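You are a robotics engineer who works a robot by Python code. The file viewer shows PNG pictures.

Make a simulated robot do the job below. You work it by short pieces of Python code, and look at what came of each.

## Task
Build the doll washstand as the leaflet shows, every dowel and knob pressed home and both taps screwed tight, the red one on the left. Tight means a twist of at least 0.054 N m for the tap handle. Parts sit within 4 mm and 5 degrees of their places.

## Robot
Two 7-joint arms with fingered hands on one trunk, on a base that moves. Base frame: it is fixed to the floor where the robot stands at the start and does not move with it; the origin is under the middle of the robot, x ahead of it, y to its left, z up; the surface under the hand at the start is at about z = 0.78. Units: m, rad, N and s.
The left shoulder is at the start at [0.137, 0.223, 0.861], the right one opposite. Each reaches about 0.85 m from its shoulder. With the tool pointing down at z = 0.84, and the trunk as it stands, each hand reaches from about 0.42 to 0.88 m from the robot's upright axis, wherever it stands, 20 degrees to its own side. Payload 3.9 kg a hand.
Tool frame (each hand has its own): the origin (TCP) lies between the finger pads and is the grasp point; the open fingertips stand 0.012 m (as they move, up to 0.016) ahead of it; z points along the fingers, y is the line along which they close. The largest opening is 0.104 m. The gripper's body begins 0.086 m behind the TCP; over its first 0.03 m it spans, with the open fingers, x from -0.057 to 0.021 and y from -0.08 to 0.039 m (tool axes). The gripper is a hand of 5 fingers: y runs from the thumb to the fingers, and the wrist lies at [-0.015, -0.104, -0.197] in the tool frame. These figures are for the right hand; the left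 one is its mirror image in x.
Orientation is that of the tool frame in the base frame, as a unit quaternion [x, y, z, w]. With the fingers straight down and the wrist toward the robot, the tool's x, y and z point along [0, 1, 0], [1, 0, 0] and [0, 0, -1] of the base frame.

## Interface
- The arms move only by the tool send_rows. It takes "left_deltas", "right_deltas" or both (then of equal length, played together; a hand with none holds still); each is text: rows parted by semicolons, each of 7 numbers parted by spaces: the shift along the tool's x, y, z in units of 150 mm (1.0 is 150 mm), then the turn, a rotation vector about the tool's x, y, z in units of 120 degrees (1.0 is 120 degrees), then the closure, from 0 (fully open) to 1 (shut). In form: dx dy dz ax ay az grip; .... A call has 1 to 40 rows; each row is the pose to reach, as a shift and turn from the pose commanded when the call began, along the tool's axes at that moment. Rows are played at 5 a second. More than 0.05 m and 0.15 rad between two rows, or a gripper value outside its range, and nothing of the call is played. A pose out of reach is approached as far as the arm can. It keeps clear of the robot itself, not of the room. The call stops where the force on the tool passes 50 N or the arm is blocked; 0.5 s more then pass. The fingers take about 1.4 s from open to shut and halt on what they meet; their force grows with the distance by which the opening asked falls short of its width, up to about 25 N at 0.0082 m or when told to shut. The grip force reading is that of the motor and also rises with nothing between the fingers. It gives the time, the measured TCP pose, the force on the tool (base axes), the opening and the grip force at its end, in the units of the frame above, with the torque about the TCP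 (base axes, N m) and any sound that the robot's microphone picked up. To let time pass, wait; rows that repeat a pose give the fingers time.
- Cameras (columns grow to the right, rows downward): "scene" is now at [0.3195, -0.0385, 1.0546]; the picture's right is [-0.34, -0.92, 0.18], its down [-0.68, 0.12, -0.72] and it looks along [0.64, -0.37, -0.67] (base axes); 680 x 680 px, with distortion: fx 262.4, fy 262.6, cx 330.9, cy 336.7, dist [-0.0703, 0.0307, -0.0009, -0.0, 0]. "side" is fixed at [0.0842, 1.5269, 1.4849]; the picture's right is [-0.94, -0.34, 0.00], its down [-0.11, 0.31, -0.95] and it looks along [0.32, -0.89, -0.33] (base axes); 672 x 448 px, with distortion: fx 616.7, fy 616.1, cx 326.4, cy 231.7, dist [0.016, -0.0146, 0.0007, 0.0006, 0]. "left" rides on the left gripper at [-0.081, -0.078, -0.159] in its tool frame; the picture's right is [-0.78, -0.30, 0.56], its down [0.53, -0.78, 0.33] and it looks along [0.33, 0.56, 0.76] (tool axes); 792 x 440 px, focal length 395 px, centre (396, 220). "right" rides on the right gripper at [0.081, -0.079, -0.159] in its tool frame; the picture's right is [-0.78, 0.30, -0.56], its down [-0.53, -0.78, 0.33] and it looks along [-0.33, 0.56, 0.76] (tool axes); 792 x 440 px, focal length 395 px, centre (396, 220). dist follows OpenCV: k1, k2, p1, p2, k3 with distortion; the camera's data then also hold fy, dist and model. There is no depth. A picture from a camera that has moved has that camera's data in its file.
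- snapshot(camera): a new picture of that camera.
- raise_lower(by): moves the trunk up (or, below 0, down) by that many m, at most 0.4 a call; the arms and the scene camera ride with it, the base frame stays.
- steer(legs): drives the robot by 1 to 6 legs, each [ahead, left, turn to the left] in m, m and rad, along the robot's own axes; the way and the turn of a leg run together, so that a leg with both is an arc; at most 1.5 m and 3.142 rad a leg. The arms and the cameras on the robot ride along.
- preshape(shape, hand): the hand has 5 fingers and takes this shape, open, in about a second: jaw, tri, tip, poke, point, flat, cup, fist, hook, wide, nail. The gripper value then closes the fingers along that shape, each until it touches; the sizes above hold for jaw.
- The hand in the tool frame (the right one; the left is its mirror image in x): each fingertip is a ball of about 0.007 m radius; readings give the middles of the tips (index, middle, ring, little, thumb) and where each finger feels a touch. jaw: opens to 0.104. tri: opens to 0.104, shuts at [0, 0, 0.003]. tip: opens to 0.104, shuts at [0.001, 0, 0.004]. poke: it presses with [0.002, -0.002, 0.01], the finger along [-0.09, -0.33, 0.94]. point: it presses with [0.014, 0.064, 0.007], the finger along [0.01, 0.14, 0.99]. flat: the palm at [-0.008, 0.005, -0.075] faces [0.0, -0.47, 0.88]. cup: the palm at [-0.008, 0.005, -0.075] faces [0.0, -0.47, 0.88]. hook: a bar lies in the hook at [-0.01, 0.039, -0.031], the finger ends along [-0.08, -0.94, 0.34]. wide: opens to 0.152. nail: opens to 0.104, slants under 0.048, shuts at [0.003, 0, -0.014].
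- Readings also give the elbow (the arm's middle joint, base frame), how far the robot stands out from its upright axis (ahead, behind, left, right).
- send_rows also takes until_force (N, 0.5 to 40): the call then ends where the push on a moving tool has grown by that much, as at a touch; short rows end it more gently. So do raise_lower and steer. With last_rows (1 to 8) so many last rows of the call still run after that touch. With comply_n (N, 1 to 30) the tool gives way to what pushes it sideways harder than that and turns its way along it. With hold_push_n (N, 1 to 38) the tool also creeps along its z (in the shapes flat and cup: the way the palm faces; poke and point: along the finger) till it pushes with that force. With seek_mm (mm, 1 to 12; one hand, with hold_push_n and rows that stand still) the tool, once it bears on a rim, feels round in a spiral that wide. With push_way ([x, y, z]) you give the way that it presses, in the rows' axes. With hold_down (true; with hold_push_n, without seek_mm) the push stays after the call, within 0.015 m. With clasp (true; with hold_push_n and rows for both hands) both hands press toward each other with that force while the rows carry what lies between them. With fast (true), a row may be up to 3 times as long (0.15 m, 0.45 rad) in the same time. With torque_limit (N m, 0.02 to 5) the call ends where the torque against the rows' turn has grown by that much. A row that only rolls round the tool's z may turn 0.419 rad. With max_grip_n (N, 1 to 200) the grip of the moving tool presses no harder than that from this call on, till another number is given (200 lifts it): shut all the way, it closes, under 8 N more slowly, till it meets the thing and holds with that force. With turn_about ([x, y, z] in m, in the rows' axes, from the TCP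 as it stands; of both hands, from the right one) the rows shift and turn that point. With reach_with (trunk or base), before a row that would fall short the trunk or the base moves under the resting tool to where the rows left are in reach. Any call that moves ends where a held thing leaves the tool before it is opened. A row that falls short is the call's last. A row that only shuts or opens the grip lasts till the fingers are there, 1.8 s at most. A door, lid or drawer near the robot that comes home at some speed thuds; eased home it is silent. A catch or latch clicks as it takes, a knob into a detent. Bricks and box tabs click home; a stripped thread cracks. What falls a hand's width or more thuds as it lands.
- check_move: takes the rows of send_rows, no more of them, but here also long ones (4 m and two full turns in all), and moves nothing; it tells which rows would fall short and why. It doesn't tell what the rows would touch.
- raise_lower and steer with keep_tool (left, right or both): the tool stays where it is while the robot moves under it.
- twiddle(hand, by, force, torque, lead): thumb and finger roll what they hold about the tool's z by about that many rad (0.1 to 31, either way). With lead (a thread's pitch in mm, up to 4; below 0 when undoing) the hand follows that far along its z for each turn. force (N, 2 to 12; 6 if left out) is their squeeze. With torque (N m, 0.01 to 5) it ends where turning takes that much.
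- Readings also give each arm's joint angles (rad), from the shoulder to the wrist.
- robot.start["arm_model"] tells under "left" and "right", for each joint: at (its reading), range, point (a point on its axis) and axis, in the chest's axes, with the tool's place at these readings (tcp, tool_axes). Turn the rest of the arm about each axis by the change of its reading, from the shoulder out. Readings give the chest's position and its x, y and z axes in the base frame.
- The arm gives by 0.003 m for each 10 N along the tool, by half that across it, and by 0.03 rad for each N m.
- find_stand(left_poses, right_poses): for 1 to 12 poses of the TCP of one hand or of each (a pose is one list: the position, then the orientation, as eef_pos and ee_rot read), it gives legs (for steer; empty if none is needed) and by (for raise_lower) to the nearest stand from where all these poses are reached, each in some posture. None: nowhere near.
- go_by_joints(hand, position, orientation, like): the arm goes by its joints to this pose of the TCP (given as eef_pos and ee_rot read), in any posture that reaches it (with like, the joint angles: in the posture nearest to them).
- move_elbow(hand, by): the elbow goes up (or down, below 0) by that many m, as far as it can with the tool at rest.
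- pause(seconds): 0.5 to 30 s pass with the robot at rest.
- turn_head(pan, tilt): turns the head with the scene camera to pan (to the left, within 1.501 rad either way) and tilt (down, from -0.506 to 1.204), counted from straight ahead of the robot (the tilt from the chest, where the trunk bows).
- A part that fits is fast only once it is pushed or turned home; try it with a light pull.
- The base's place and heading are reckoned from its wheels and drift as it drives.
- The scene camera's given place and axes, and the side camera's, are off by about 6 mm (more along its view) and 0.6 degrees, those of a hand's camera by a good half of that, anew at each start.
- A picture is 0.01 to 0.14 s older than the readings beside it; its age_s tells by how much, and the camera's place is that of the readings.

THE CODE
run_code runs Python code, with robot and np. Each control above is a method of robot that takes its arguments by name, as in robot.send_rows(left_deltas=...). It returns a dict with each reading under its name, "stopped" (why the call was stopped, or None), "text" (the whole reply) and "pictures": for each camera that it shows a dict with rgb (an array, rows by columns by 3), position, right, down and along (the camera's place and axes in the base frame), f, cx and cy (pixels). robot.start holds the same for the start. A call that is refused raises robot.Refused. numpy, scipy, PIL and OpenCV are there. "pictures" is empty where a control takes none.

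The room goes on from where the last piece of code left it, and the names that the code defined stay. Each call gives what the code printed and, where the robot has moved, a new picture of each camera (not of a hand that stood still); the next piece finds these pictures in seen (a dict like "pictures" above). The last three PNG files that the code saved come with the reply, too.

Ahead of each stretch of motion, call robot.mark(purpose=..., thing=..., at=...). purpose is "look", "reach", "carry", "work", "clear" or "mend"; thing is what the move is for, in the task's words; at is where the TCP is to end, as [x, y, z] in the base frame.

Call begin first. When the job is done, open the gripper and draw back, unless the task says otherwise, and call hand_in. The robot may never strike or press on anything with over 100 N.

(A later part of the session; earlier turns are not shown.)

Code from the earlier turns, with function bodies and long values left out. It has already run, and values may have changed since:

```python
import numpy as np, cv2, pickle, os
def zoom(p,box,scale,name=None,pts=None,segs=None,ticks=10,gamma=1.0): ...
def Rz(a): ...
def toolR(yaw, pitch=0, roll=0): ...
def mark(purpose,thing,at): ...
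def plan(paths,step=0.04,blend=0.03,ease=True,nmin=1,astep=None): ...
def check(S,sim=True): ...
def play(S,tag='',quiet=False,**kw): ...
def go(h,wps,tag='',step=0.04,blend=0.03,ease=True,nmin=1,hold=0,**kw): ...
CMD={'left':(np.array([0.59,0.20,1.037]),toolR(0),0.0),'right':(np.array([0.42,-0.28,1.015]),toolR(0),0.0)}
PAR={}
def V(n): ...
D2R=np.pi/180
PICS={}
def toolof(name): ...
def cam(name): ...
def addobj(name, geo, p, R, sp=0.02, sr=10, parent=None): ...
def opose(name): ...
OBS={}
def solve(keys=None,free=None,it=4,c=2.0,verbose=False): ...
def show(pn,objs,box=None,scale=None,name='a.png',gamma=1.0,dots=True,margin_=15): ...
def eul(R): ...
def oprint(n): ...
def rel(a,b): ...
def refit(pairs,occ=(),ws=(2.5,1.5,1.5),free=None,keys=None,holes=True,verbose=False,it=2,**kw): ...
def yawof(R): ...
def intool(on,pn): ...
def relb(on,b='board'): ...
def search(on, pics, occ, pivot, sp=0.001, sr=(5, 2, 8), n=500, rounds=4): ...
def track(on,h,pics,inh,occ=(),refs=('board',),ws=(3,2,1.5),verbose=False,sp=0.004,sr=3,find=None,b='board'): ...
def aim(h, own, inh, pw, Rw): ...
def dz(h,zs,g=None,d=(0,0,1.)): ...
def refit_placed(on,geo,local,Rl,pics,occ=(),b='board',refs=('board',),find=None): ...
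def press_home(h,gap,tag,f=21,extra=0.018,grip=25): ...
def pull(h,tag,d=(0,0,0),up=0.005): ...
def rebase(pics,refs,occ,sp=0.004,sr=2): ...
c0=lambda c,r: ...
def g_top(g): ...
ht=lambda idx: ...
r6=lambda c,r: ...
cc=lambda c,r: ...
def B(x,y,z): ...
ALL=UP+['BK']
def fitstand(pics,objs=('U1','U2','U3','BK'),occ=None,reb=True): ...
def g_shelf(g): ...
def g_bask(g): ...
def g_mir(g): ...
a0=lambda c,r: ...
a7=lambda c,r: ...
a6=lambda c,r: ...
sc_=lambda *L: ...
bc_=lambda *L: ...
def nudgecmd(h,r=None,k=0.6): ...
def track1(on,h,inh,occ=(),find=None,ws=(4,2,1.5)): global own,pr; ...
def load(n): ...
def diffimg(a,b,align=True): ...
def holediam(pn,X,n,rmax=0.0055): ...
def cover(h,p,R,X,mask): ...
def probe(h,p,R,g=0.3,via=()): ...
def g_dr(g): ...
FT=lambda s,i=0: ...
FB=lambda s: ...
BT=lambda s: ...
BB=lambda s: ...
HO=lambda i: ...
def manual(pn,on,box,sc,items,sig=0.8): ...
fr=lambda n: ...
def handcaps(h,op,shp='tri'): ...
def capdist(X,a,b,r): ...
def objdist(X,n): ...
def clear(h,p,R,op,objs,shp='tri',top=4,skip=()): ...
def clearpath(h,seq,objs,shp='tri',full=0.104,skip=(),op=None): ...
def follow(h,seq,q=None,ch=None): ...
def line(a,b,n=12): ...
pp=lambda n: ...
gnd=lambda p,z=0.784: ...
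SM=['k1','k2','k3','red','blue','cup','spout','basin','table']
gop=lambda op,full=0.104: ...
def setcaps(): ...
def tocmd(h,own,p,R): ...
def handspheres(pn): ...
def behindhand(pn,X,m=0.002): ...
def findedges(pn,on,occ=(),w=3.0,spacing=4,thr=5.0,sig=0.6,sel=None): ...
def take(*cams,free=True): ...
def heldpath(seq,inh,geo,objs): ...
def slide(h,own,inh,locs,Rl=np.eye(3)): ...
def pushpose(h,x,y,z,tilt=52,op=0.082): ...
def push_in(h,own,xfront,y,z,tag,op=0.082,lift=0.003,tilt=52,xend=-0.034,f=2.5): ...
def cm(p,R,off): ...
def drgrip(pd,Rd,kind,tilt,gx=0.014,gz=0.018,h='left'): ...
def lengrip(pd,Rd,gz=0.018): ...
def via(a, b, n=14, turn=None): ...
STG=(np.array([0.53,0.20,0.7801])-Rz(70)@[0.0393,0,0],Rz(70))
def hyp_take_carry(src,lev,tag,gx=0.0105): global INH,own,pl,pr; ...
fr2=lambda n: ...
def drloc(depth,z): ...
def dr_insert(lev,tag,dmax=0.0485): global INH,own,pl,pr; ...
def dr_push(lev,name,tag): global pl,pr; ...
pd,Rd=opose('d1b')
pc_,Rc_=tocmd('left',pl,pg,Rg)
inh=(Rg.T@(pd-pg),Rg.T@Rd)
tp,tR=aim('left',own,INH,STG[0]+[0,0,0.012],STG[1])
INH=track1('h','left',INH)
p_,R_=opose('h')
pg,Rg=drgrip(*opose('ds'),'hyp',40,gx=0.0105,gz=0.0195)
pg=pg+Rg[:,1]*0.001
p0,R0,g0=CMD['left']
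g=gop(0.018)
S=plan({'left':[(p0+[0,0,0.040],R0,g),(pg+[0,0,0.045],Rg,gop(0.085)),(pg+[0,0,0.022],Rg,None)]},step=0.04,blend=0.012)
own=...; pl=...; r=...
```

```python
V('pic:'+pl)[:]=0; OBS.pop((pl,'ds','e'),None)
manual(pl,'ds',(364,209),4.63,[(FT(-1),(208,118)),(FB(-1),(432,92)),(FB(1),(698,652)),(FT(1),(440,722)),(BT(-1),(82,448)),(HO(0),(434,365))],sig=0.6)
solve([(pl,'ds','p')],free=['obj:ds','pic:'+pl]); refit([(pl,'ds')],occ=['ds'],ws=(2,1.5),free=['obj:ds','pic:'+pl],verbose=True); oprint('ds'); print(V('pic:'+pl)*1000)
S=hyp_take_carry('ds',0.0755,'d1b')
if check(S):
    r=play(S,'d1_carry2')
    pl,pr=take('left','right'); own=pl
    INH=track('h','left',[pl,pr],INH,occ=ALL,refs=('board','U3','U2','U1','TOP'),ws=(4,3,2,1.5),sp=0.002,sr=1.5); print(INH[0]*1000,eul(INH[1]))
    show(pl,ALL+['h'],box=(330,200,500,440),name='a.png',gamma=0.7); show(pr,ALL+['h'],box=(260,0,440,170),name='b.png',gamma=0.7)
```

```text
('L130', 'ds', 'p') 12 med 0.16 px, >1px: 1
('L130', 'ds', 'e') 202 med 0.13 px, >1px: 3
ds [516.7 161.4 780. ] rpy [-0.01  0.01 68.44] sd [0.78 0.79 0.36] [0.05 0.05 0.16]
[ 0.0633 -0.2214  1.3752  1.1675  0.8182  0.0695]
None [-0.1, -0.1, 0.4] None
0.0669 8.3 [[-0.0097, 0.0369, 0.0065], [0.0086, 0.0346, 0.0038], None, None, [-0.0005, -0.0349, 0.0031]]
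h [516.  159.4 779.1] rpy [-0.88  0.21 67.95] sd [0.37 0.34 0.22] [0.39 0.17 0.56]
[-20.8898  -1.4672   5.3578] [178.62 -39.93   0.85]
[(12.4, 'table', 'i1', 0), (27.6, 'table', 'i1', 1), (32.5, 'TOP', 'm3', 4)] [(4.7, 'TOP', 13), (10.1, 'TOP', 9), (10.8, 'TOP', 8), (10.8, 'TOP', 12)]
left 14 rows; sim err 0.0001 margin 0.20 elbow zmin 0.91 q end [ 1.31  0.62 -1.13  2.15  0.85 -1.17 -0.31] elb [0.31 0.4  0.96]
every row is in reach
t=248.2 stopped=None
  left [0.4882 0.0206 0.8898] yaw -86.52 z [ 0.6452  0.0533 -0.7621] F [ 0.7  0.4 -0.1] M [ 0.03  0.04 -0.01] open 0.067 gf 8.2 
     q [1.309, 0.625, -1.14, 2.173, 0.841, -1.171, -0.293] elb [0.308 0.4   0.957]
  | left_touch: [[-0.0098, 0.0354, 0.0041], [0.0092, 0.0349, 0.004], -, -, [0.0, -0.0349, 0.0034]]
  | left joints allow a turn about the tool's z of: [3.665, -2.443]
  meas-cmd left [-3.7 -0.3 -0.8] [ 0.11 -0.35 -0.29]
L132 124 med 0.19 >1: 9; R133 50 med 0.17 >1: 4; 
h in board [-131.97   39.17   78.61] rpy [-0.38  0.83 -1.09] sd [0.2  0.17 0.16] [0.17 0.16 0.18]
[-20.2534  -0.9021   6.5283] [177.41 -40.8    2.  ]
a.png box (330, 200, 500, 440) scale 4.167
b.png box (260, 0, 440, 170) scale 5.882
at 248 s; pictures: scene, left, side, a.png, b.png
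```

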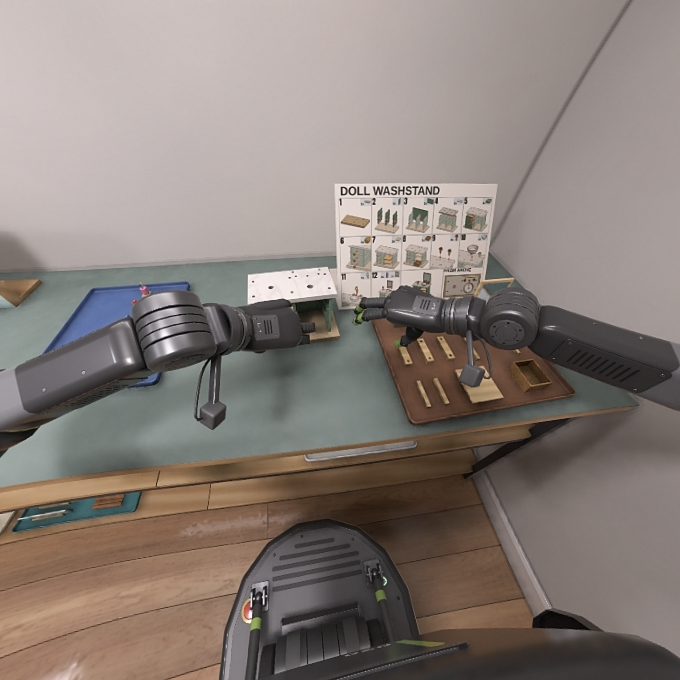

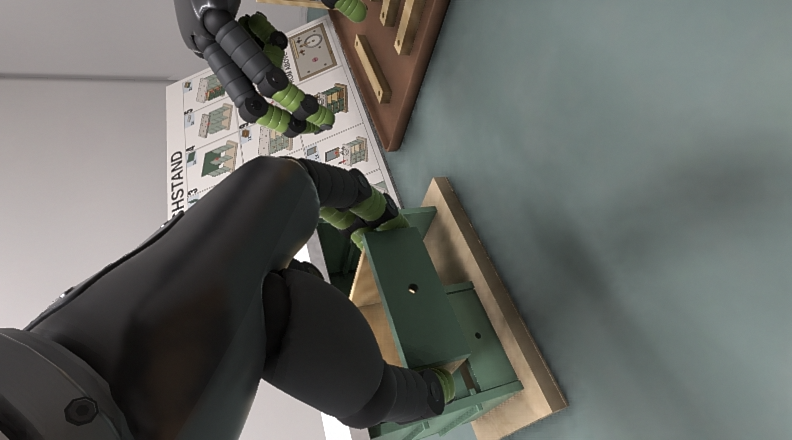

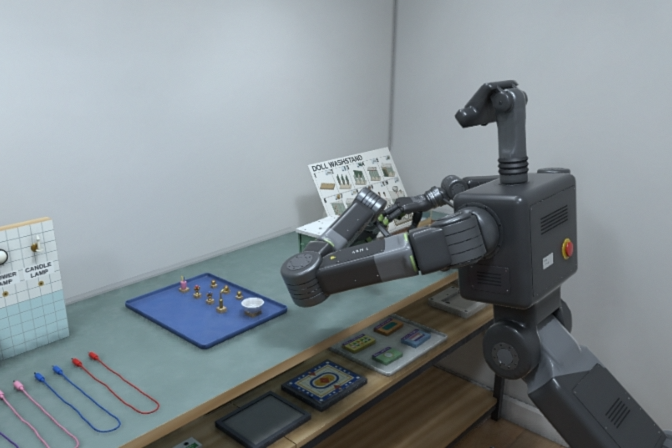

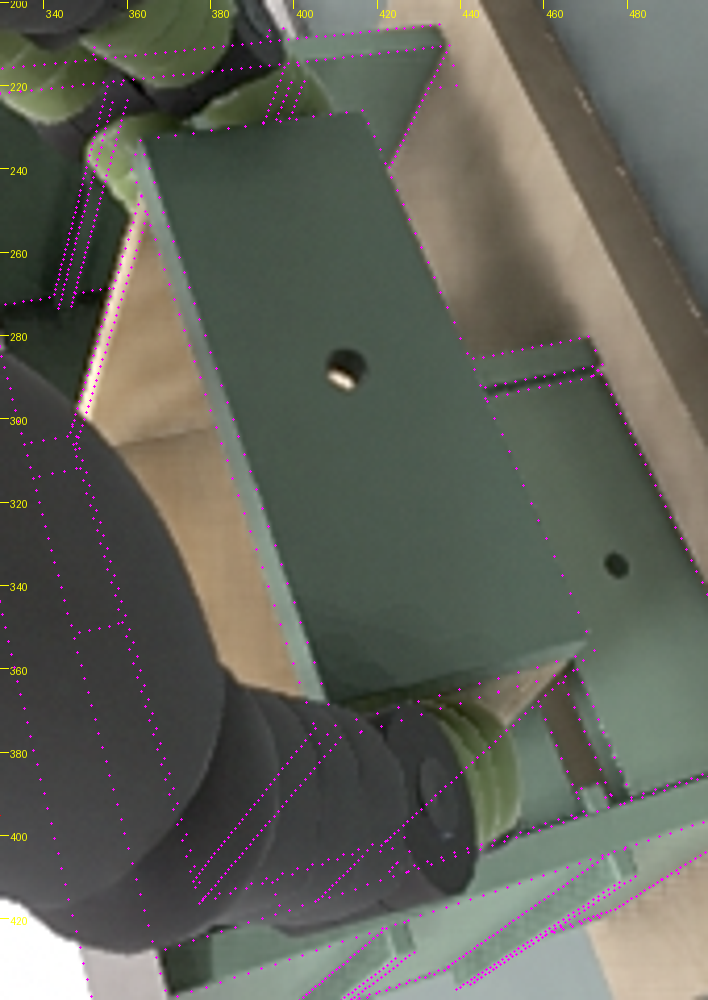

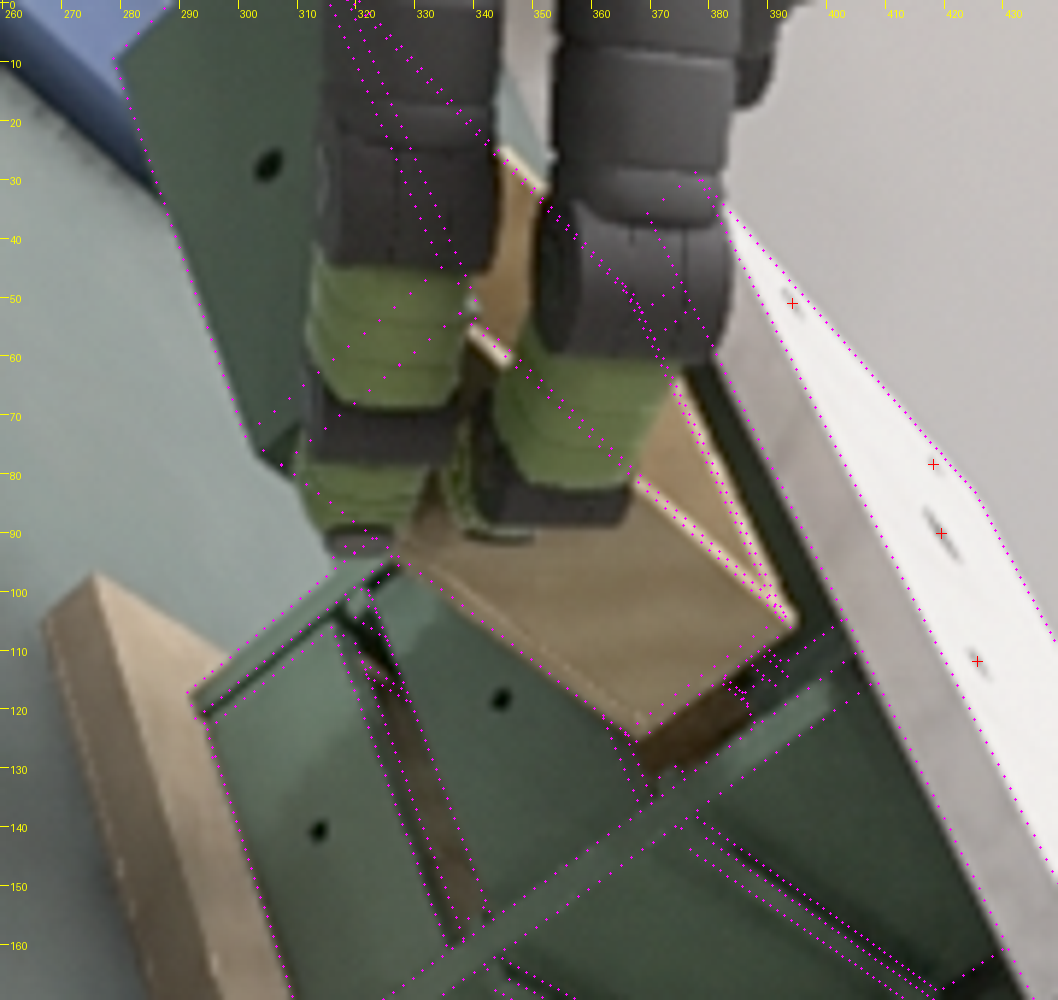

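```python
manual(pl,'h',(330,200),4.167,[(FT(-1),(143,141)),(FB(-1),(363,112)),(FB(1),(588,640)),(FT(1),(327,702)),(HO(0),(346,370))],sig=0.35)
manual(pr,'h',(260,0),5.882,[(HO(0),(267,165)),(FB(1),(114,60)),(FB(-1),(255,452)),(BT(-1),(798,622))],sig=0.4)
solve([(pl,'h','p'),(pr,'h','p')],free=['obj:h'],verbose=True); relb('h')
refit([(p,o) for p in (pl,pr) for o in ['h','board','U1','U2','U3','TOP','D1','D2']],occ=ALL+['h'],ws=(1.5,1.5),free=['obj:h','pic:'+pl,'pic:'+pr]); relb('h')
INH=intool('h',pl); own=pl; print(INH[0]*1000,eul(INH[1]))
p_,R_=rel('h','board'); print('back centre',(p_+R_@[0.0795,0,0])*1000)
```

```text
('L132', 'h', 'p') 10 med 0.23 px, >1px: 2
('R133', 'h', 'p') 8 med 0.17 px, >1px: 0
h in board [-131.23   38.15   78.42] rpy [ 0.75 -0.35  0.91] sd [0.14 0.09 0.09] [0.16 0.24 0.24]
h in board [-131.38   38.05   78.29] rpy [0.57 0.08 0.82] sd [0.16 0.15 0.13] [0.11 0.12 0.13]
[-19.957    0.1763   6.8746] [-179.98  -40.19   -0.55]
back centre [-51.8877  39.1904  78.175 ]
at 248 s; pictures: none, as the robot has not moved
```

```python
dr_insert(0.0757,'d1_in',dmax=0.0485)
```

```text
[(-0.9, 'U2', 'm1', 9), (3.6, 'U2', 'm1', 8), (9.7, 'TOP', 'm1', 7)]
t=251.2 stopped=None
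  left [0.5488 0.0268 0.8877] yaw -87.29 z [ 0.6407  0.034  -0.767 ] F [0.3 0.4 0.1] M [ 0.01 -0.02  0.02] open 0.0673 gf 7.9 
     q [1.333, 0.6, -1.127, 1.951, 0.953, -1.051, -0.48] elb [0.314 0.393 0.96 ]
  | left_touch: [[-0.0086, 0.0354, 0.0046], [0.0078, 0.0347, 0.004], -, -, [0.0008, -0.0359, 0.003]]
  | left joints allow a turn about the tool's z of: [3.491, -2.618]
  meas-cmd left [-3.3  1.7 -0.3] [-0.12  0.15 -0.23]
L134 133 med 0.16 >1: 2; R135 21 med 0.42 >1: 0; 
h in board [-69.29  40.29  76.49] rpy [-0.06  1.14  0.  ] sd [0.2  0.13 0.11] [0.17 0.25 0.26]
[-20.0528  -0.2795   6.3192] [-179.66  -40.15   -0.71]
b.png box (276, 14, 513, 285) scale 3.690
at 251 s; pictures: scene, left, side, b.png
```

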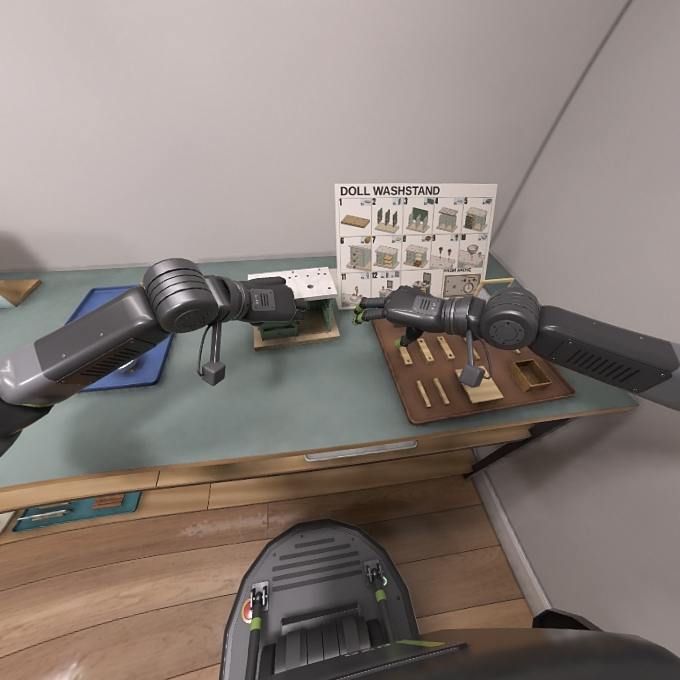

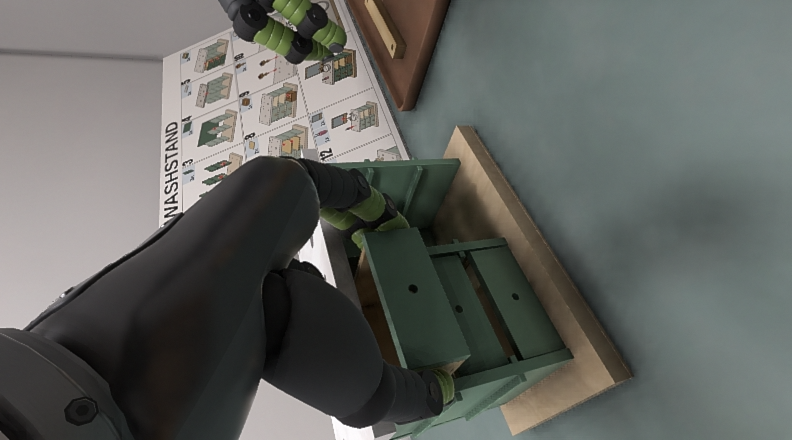

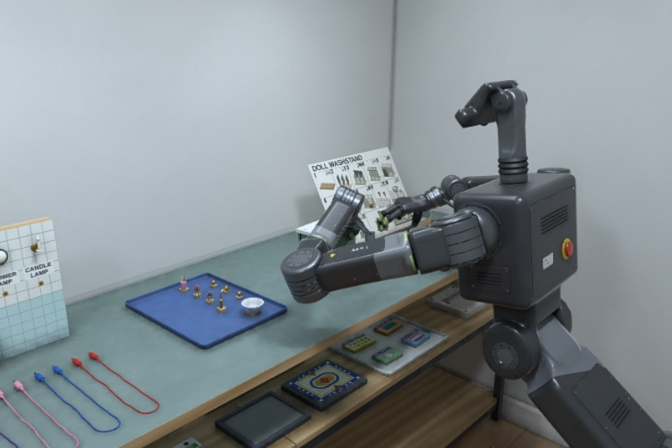

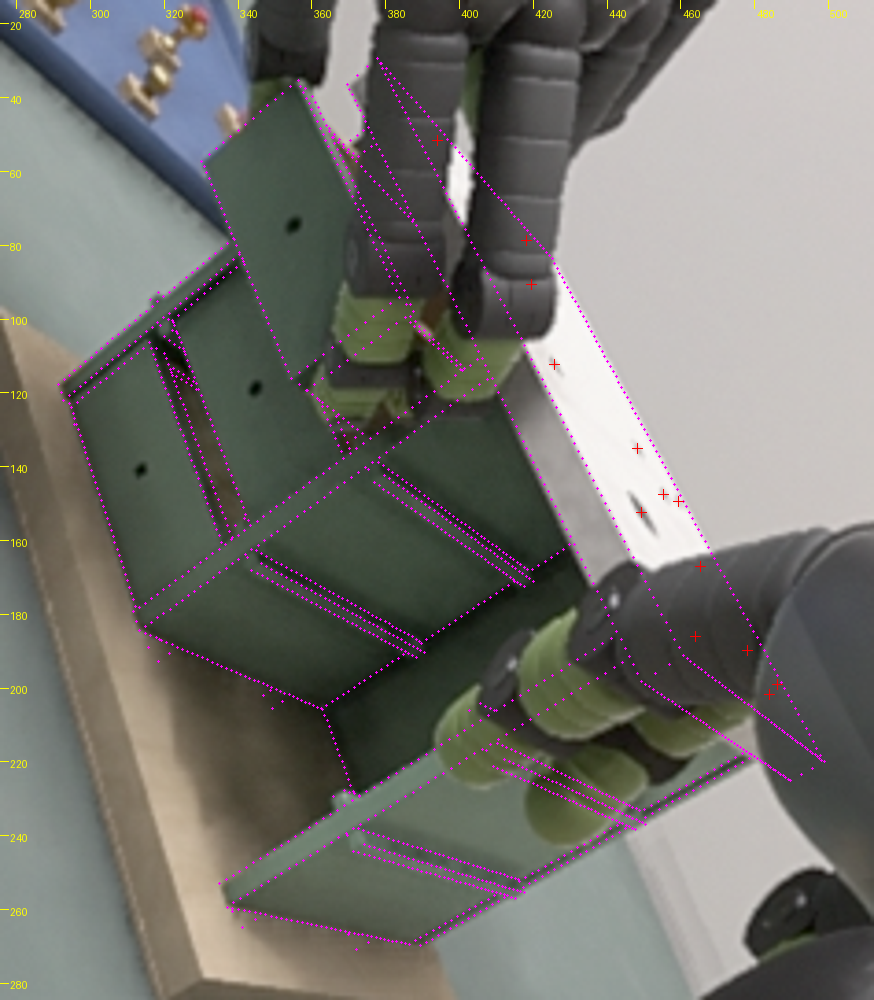

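```python
def dr_push(lev,name,tag,hz=0.018):
    global pl,pr
    xf=rel('h','board')[0][0]
    off=(CMD['left'][0]-toolof(own)[0],toolof(own)[1].T@CMD['left'][1])
    p0,R0,g0=CMD['left']; pb,RB=opose('board'); g=gop(0.081)
    A=cm(*pushpose('left',xf-0.008,0.039,lev+hz),off); Bp=cm(*pushpose('left',-0.0345,0.039,lev+hz),off)
    back=p0+RB@[-0.036,0,0.0]
    CMD['left']=(p0,R0,g)
    S=plan({'left':[(back,R0,g),(A[0],A[1],g)]},step=0.022,blend=0.008)
    print(clear('left',*pushpose('left',-0.0385,0.039,lev+hz),0.081,ALL))
    mark('clear','drawer',back)
    r=play({'left':[(p0,R0,g)]},tag+'_open',quiet=True); print(r['left_opening'],r.get('left_touch'))
    mark('work','drawer',Bp[0])
    r=play(S,tag+'_back',quiet=True)
    r=play({'left':[(p,R,g) for p,R,_ in line(A,Bp,9)]},tag+'_push',until_force=2.5)
    pl,pr=take('left','right')
    refit([(p,o) for p in (pl,pr) for o in ('board','U1','U2','U3','TOP')],occ=ALL,ws=(4,2,1.5),free=['pic:'+pl,'pic:'+pr])
    for k in [k for k in OBS if k[1]=='h']: del OBS[k]
    addobj(name,'dr',[-0.0385,0.0395,lev],np.eye(3),[0.003,0.001,0.0005],[0.2,0.2,0.7],parent='board'); ALL.append(name)
    refit([(p,name) for p in (pl,pr)],occ=ALL,ws=(3,2,1.5),free=['obj:'+name]); relb(name)
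    show(pr,ALL,name='b.png',gamma=0.7)
dr_push(0.0757,'D3','d1',hz=0.013)
```

```text
[(8.4, 'TOP', 'm2'), (11.3, 'D2', 'i1'), (23.8, 'U3', 'r3'), (27.8, 'U2', 'm2')]
0.0819 None
t=257.1 stopped=None
  left [0.5541 0.0718 0.8791] yaw -86.93 z [ 0.7978  0.0454 -0.6013] F [-0.8  0.7 -0.6] M [-0.04  0.03 -0.03] open 0.0819 gf 0.0 
     q [1.229, 0.775, -1.154, 2.082, 0.702, -0.866, -0.482] elb [0.276 0.438 0.952]
  | left_touch: [-, [0.0119, 0.0477, 0.0128], -, -, -]
  | left joints allow a turn about the tool's z of: [4.014, -1.92]
  meas-cmd left [-3.4 -0.8  1. ] [-0.02  0.01 -0.47]
D3 in board [-35.94  40.86  77.15] rpy [ 0.02 -0.01 -0.38] sd [1.   0.76 0.25] [0.18 0.2  0.66]
b.png box (276, 14, 513, 286) scale 3.676
at 257 s; pictures: scene, left, side, b.png
```

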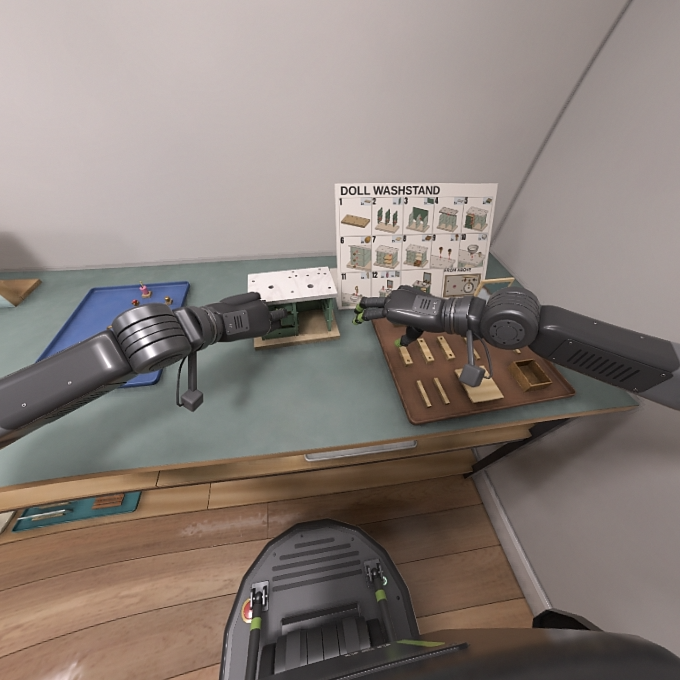

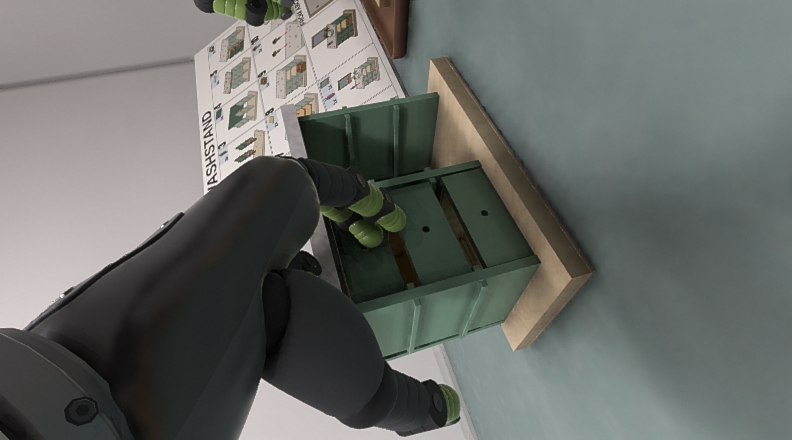

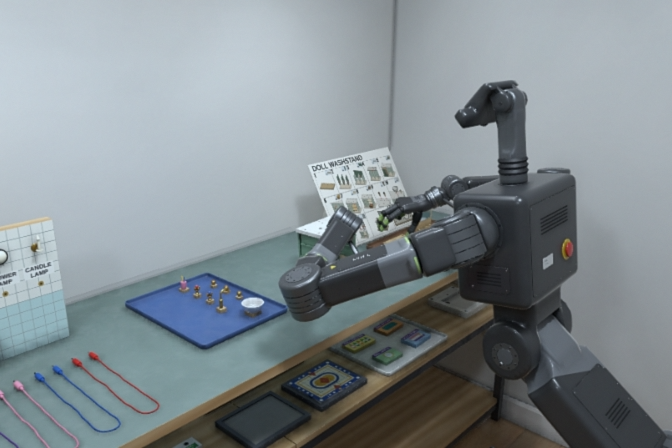

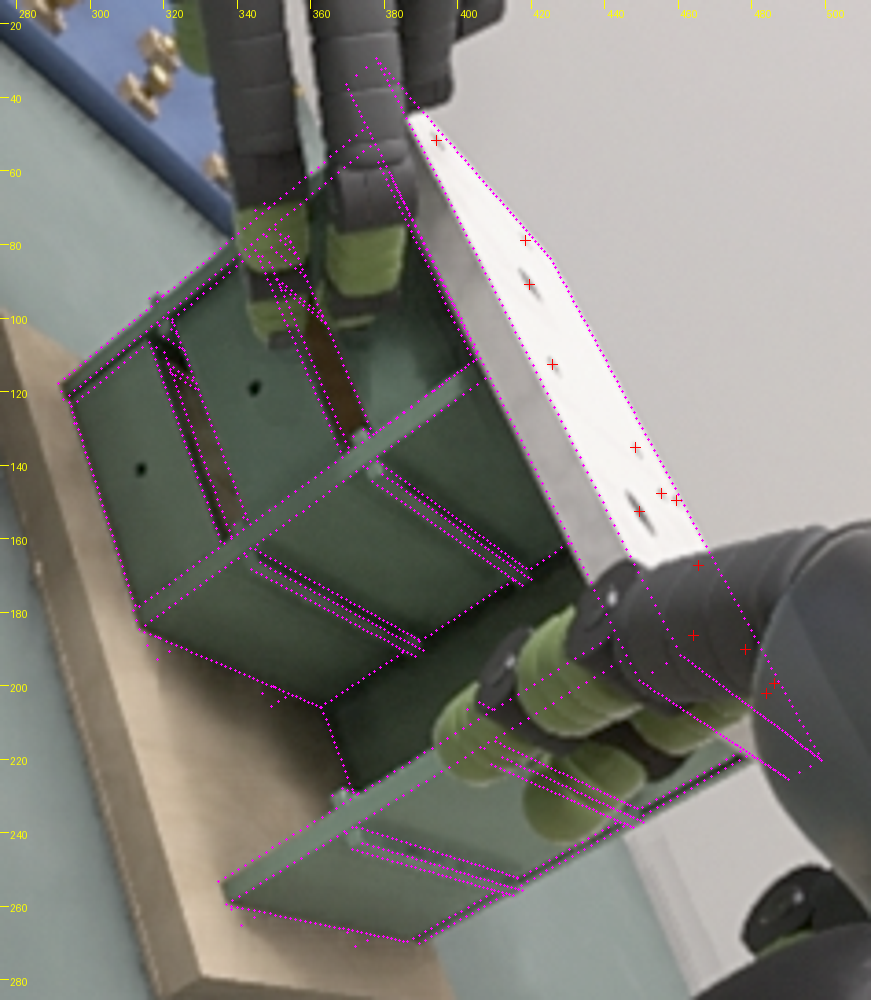

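```python
PAR['obj:BK']['s'][:]=np.r_[[0.0002]*3,np.array([0.1,1.5,0.1])*D2R]; print(rel('BK','board')[0]*1000,eul(rel('BK','board')[1]))
refit([(p,o) for p in (pl,pr) for o in ['board','U1','U2','U3','TOP','BK','D1','D2','D3']],occ=ALL,ws=(2.5,1.5),free=['obj:'+n for n in ('BK','D1','D2','D3')]+['pic:'+pl,'pic:'+pr])
for n in ('BK','D1','D2','D3'): relb(n)
show(pl,ALL,box=(320,150,560,380),name='a.png',gamma=0.6); zoom(cam(pl),(320,150,560,380),4.35,'b.png',gamma=0.55); zoom(cam(pr),(330,90,490,260),6,'c.png',gamma=0.5)
```

```text
[44.0077  0.1045  0.3289] [ 0.12 -0.19 -0.13]
BK in board [44.02  0.04  0.33] rpy [ 0.02  2.32 -0.02] sd [0.18 0.1  0.19] [0.09 0.42 0.1 ]
D1 in board [-38.47  39.27   1.07] rpy [-0.31 -0.08 -0.46] sd [0.21 0.15 0.12] [0.13 0.17 0.22]
D2 in board [-39.44  39.29  39.66] rpy [-0.18 -0.14  0.9 ] sd [0.21 0.26 0.1 ] [0.16 0.19 0.43]
D3 in board [-35.51  41.    76.85] rpy [-0.04 -0.   -0.22] sd [0.92 0.69 0.22] [0.18 0.19 0.66]
a.png box (320, 150, 560, 380) scale 4.348
at 257 s; pictures: a.png, b.png, c.png
```

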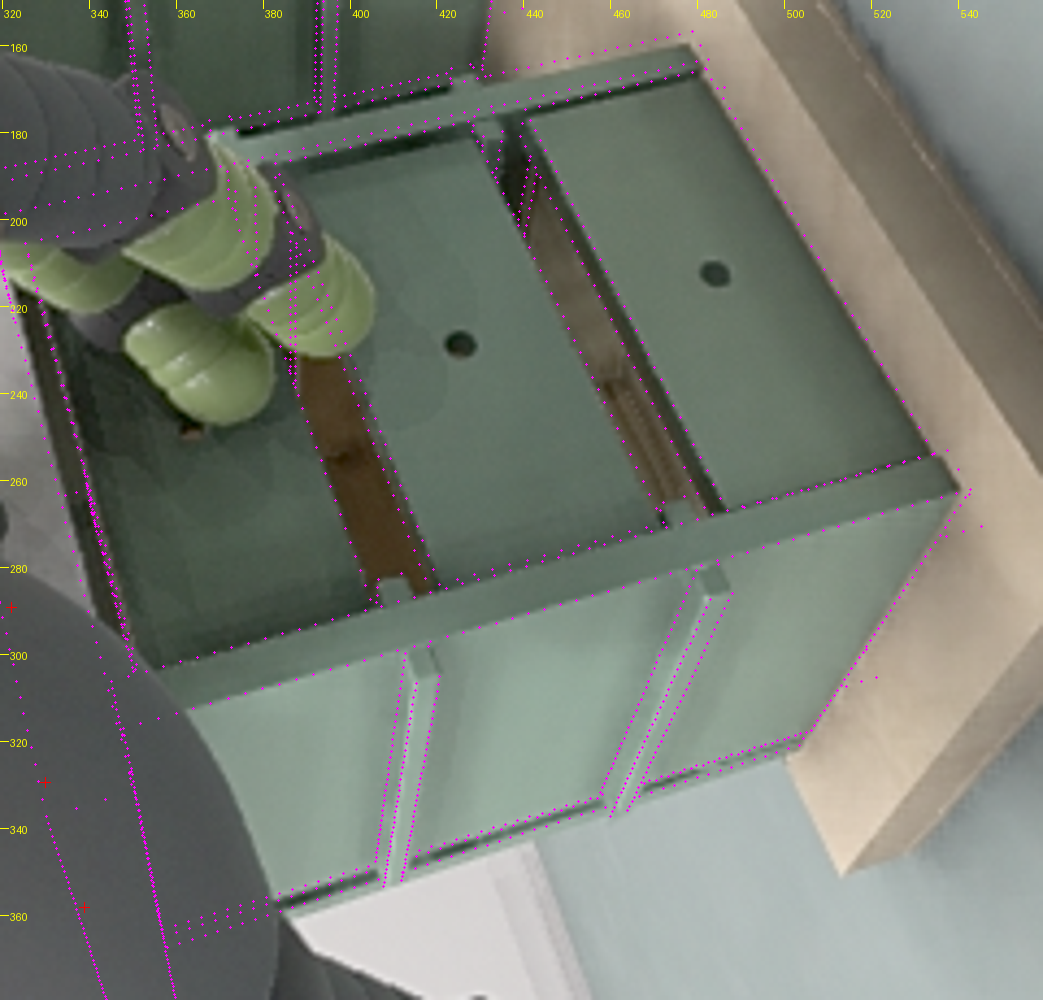

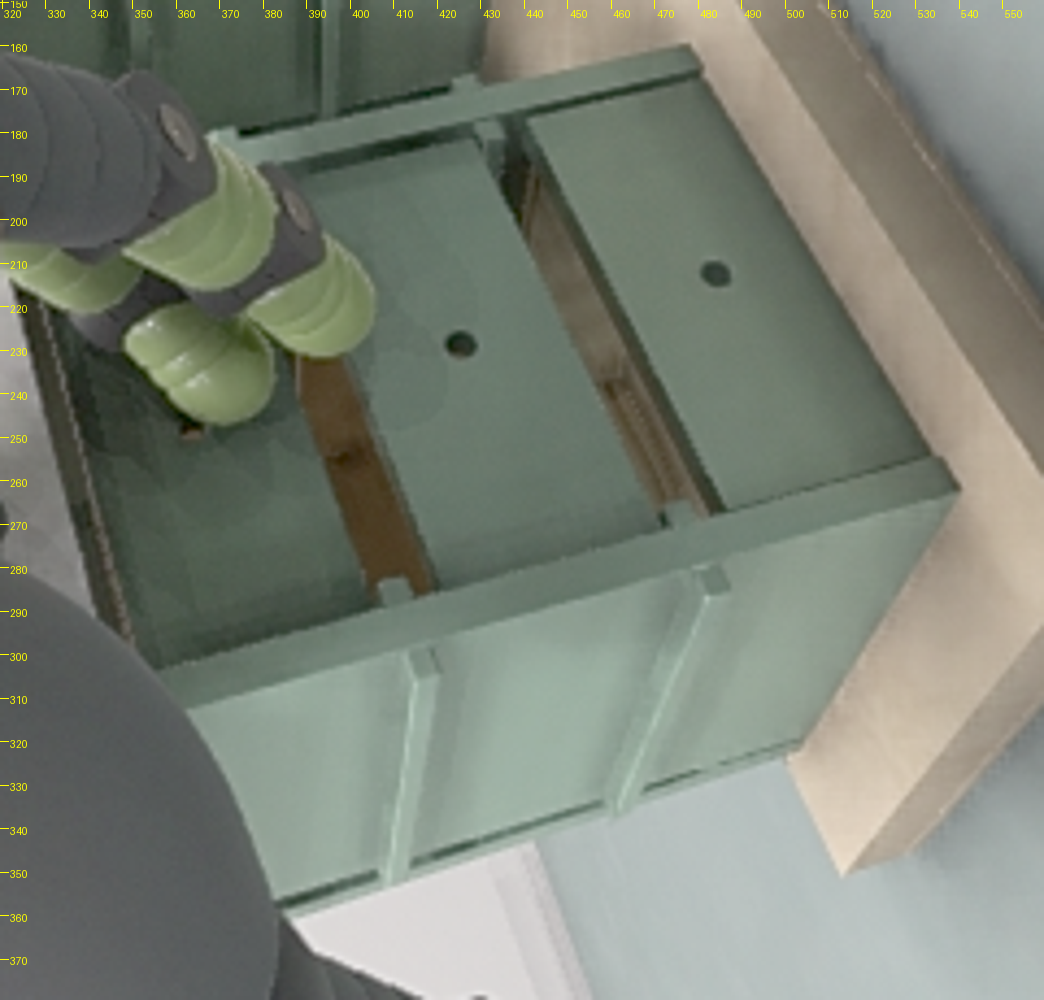

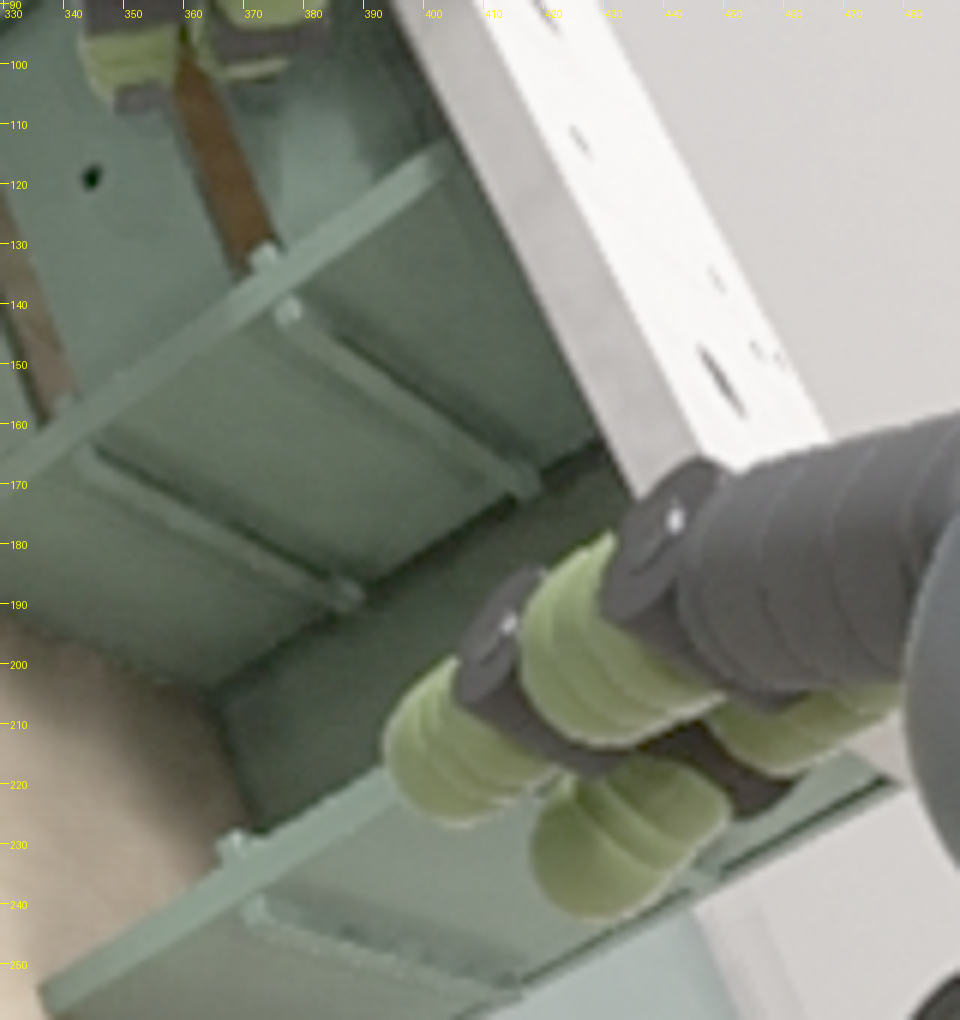

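```python
print([(n,np.round(toolof(n)[0],3)) for n in list(PICS)[-16:]])
zoom(cam('L107'),(570,50,740,185),7,'a.png',gamma=0.7)
zoom(cam('L126'),(700,85,792,175),10,'b.png',gamma=0.7)
zoom(cam('L130'),(315,250,375,320),14,'c.png',gamma=0.7)
```

```text
[('L122', array([0.544, 0.024, 0.85 ])), ('R123', array([ 0.489, -0.177,  0.88 ])), ('L124', array([0.551, 0.073, 0.844])), ('R125', array([ 0.489, -0.176,  0.88 ])), ('L126', array([0.744, 0.489, 0.832])), ('L127', array([0.741, 0.484, 0.831])), ('L128', array([0.542, 0.231, 0.81 ])), ('L129', array([0.544, 0.232, 0.799])), ('L130', array([0.521, 0.167, 0.823])), ('L131', array([0.522, 0.171, 0.797])), ('L132', array([0.487, 0.02 , 0.89 ])), ('R133', array([ 0.49 , -0.177,  0.88 ])), ('L134', array([0.55 , 0.026, 0.887])), ('R135', array([ 0.489, -0.177,  0.88 ])), ('L136', array([0.555, 0.071, 0.877])), ('R137', array([ 0.489, -0.176,  0.88 ]))]
at 257 s; pictures: a.png, b.png, c.png
```

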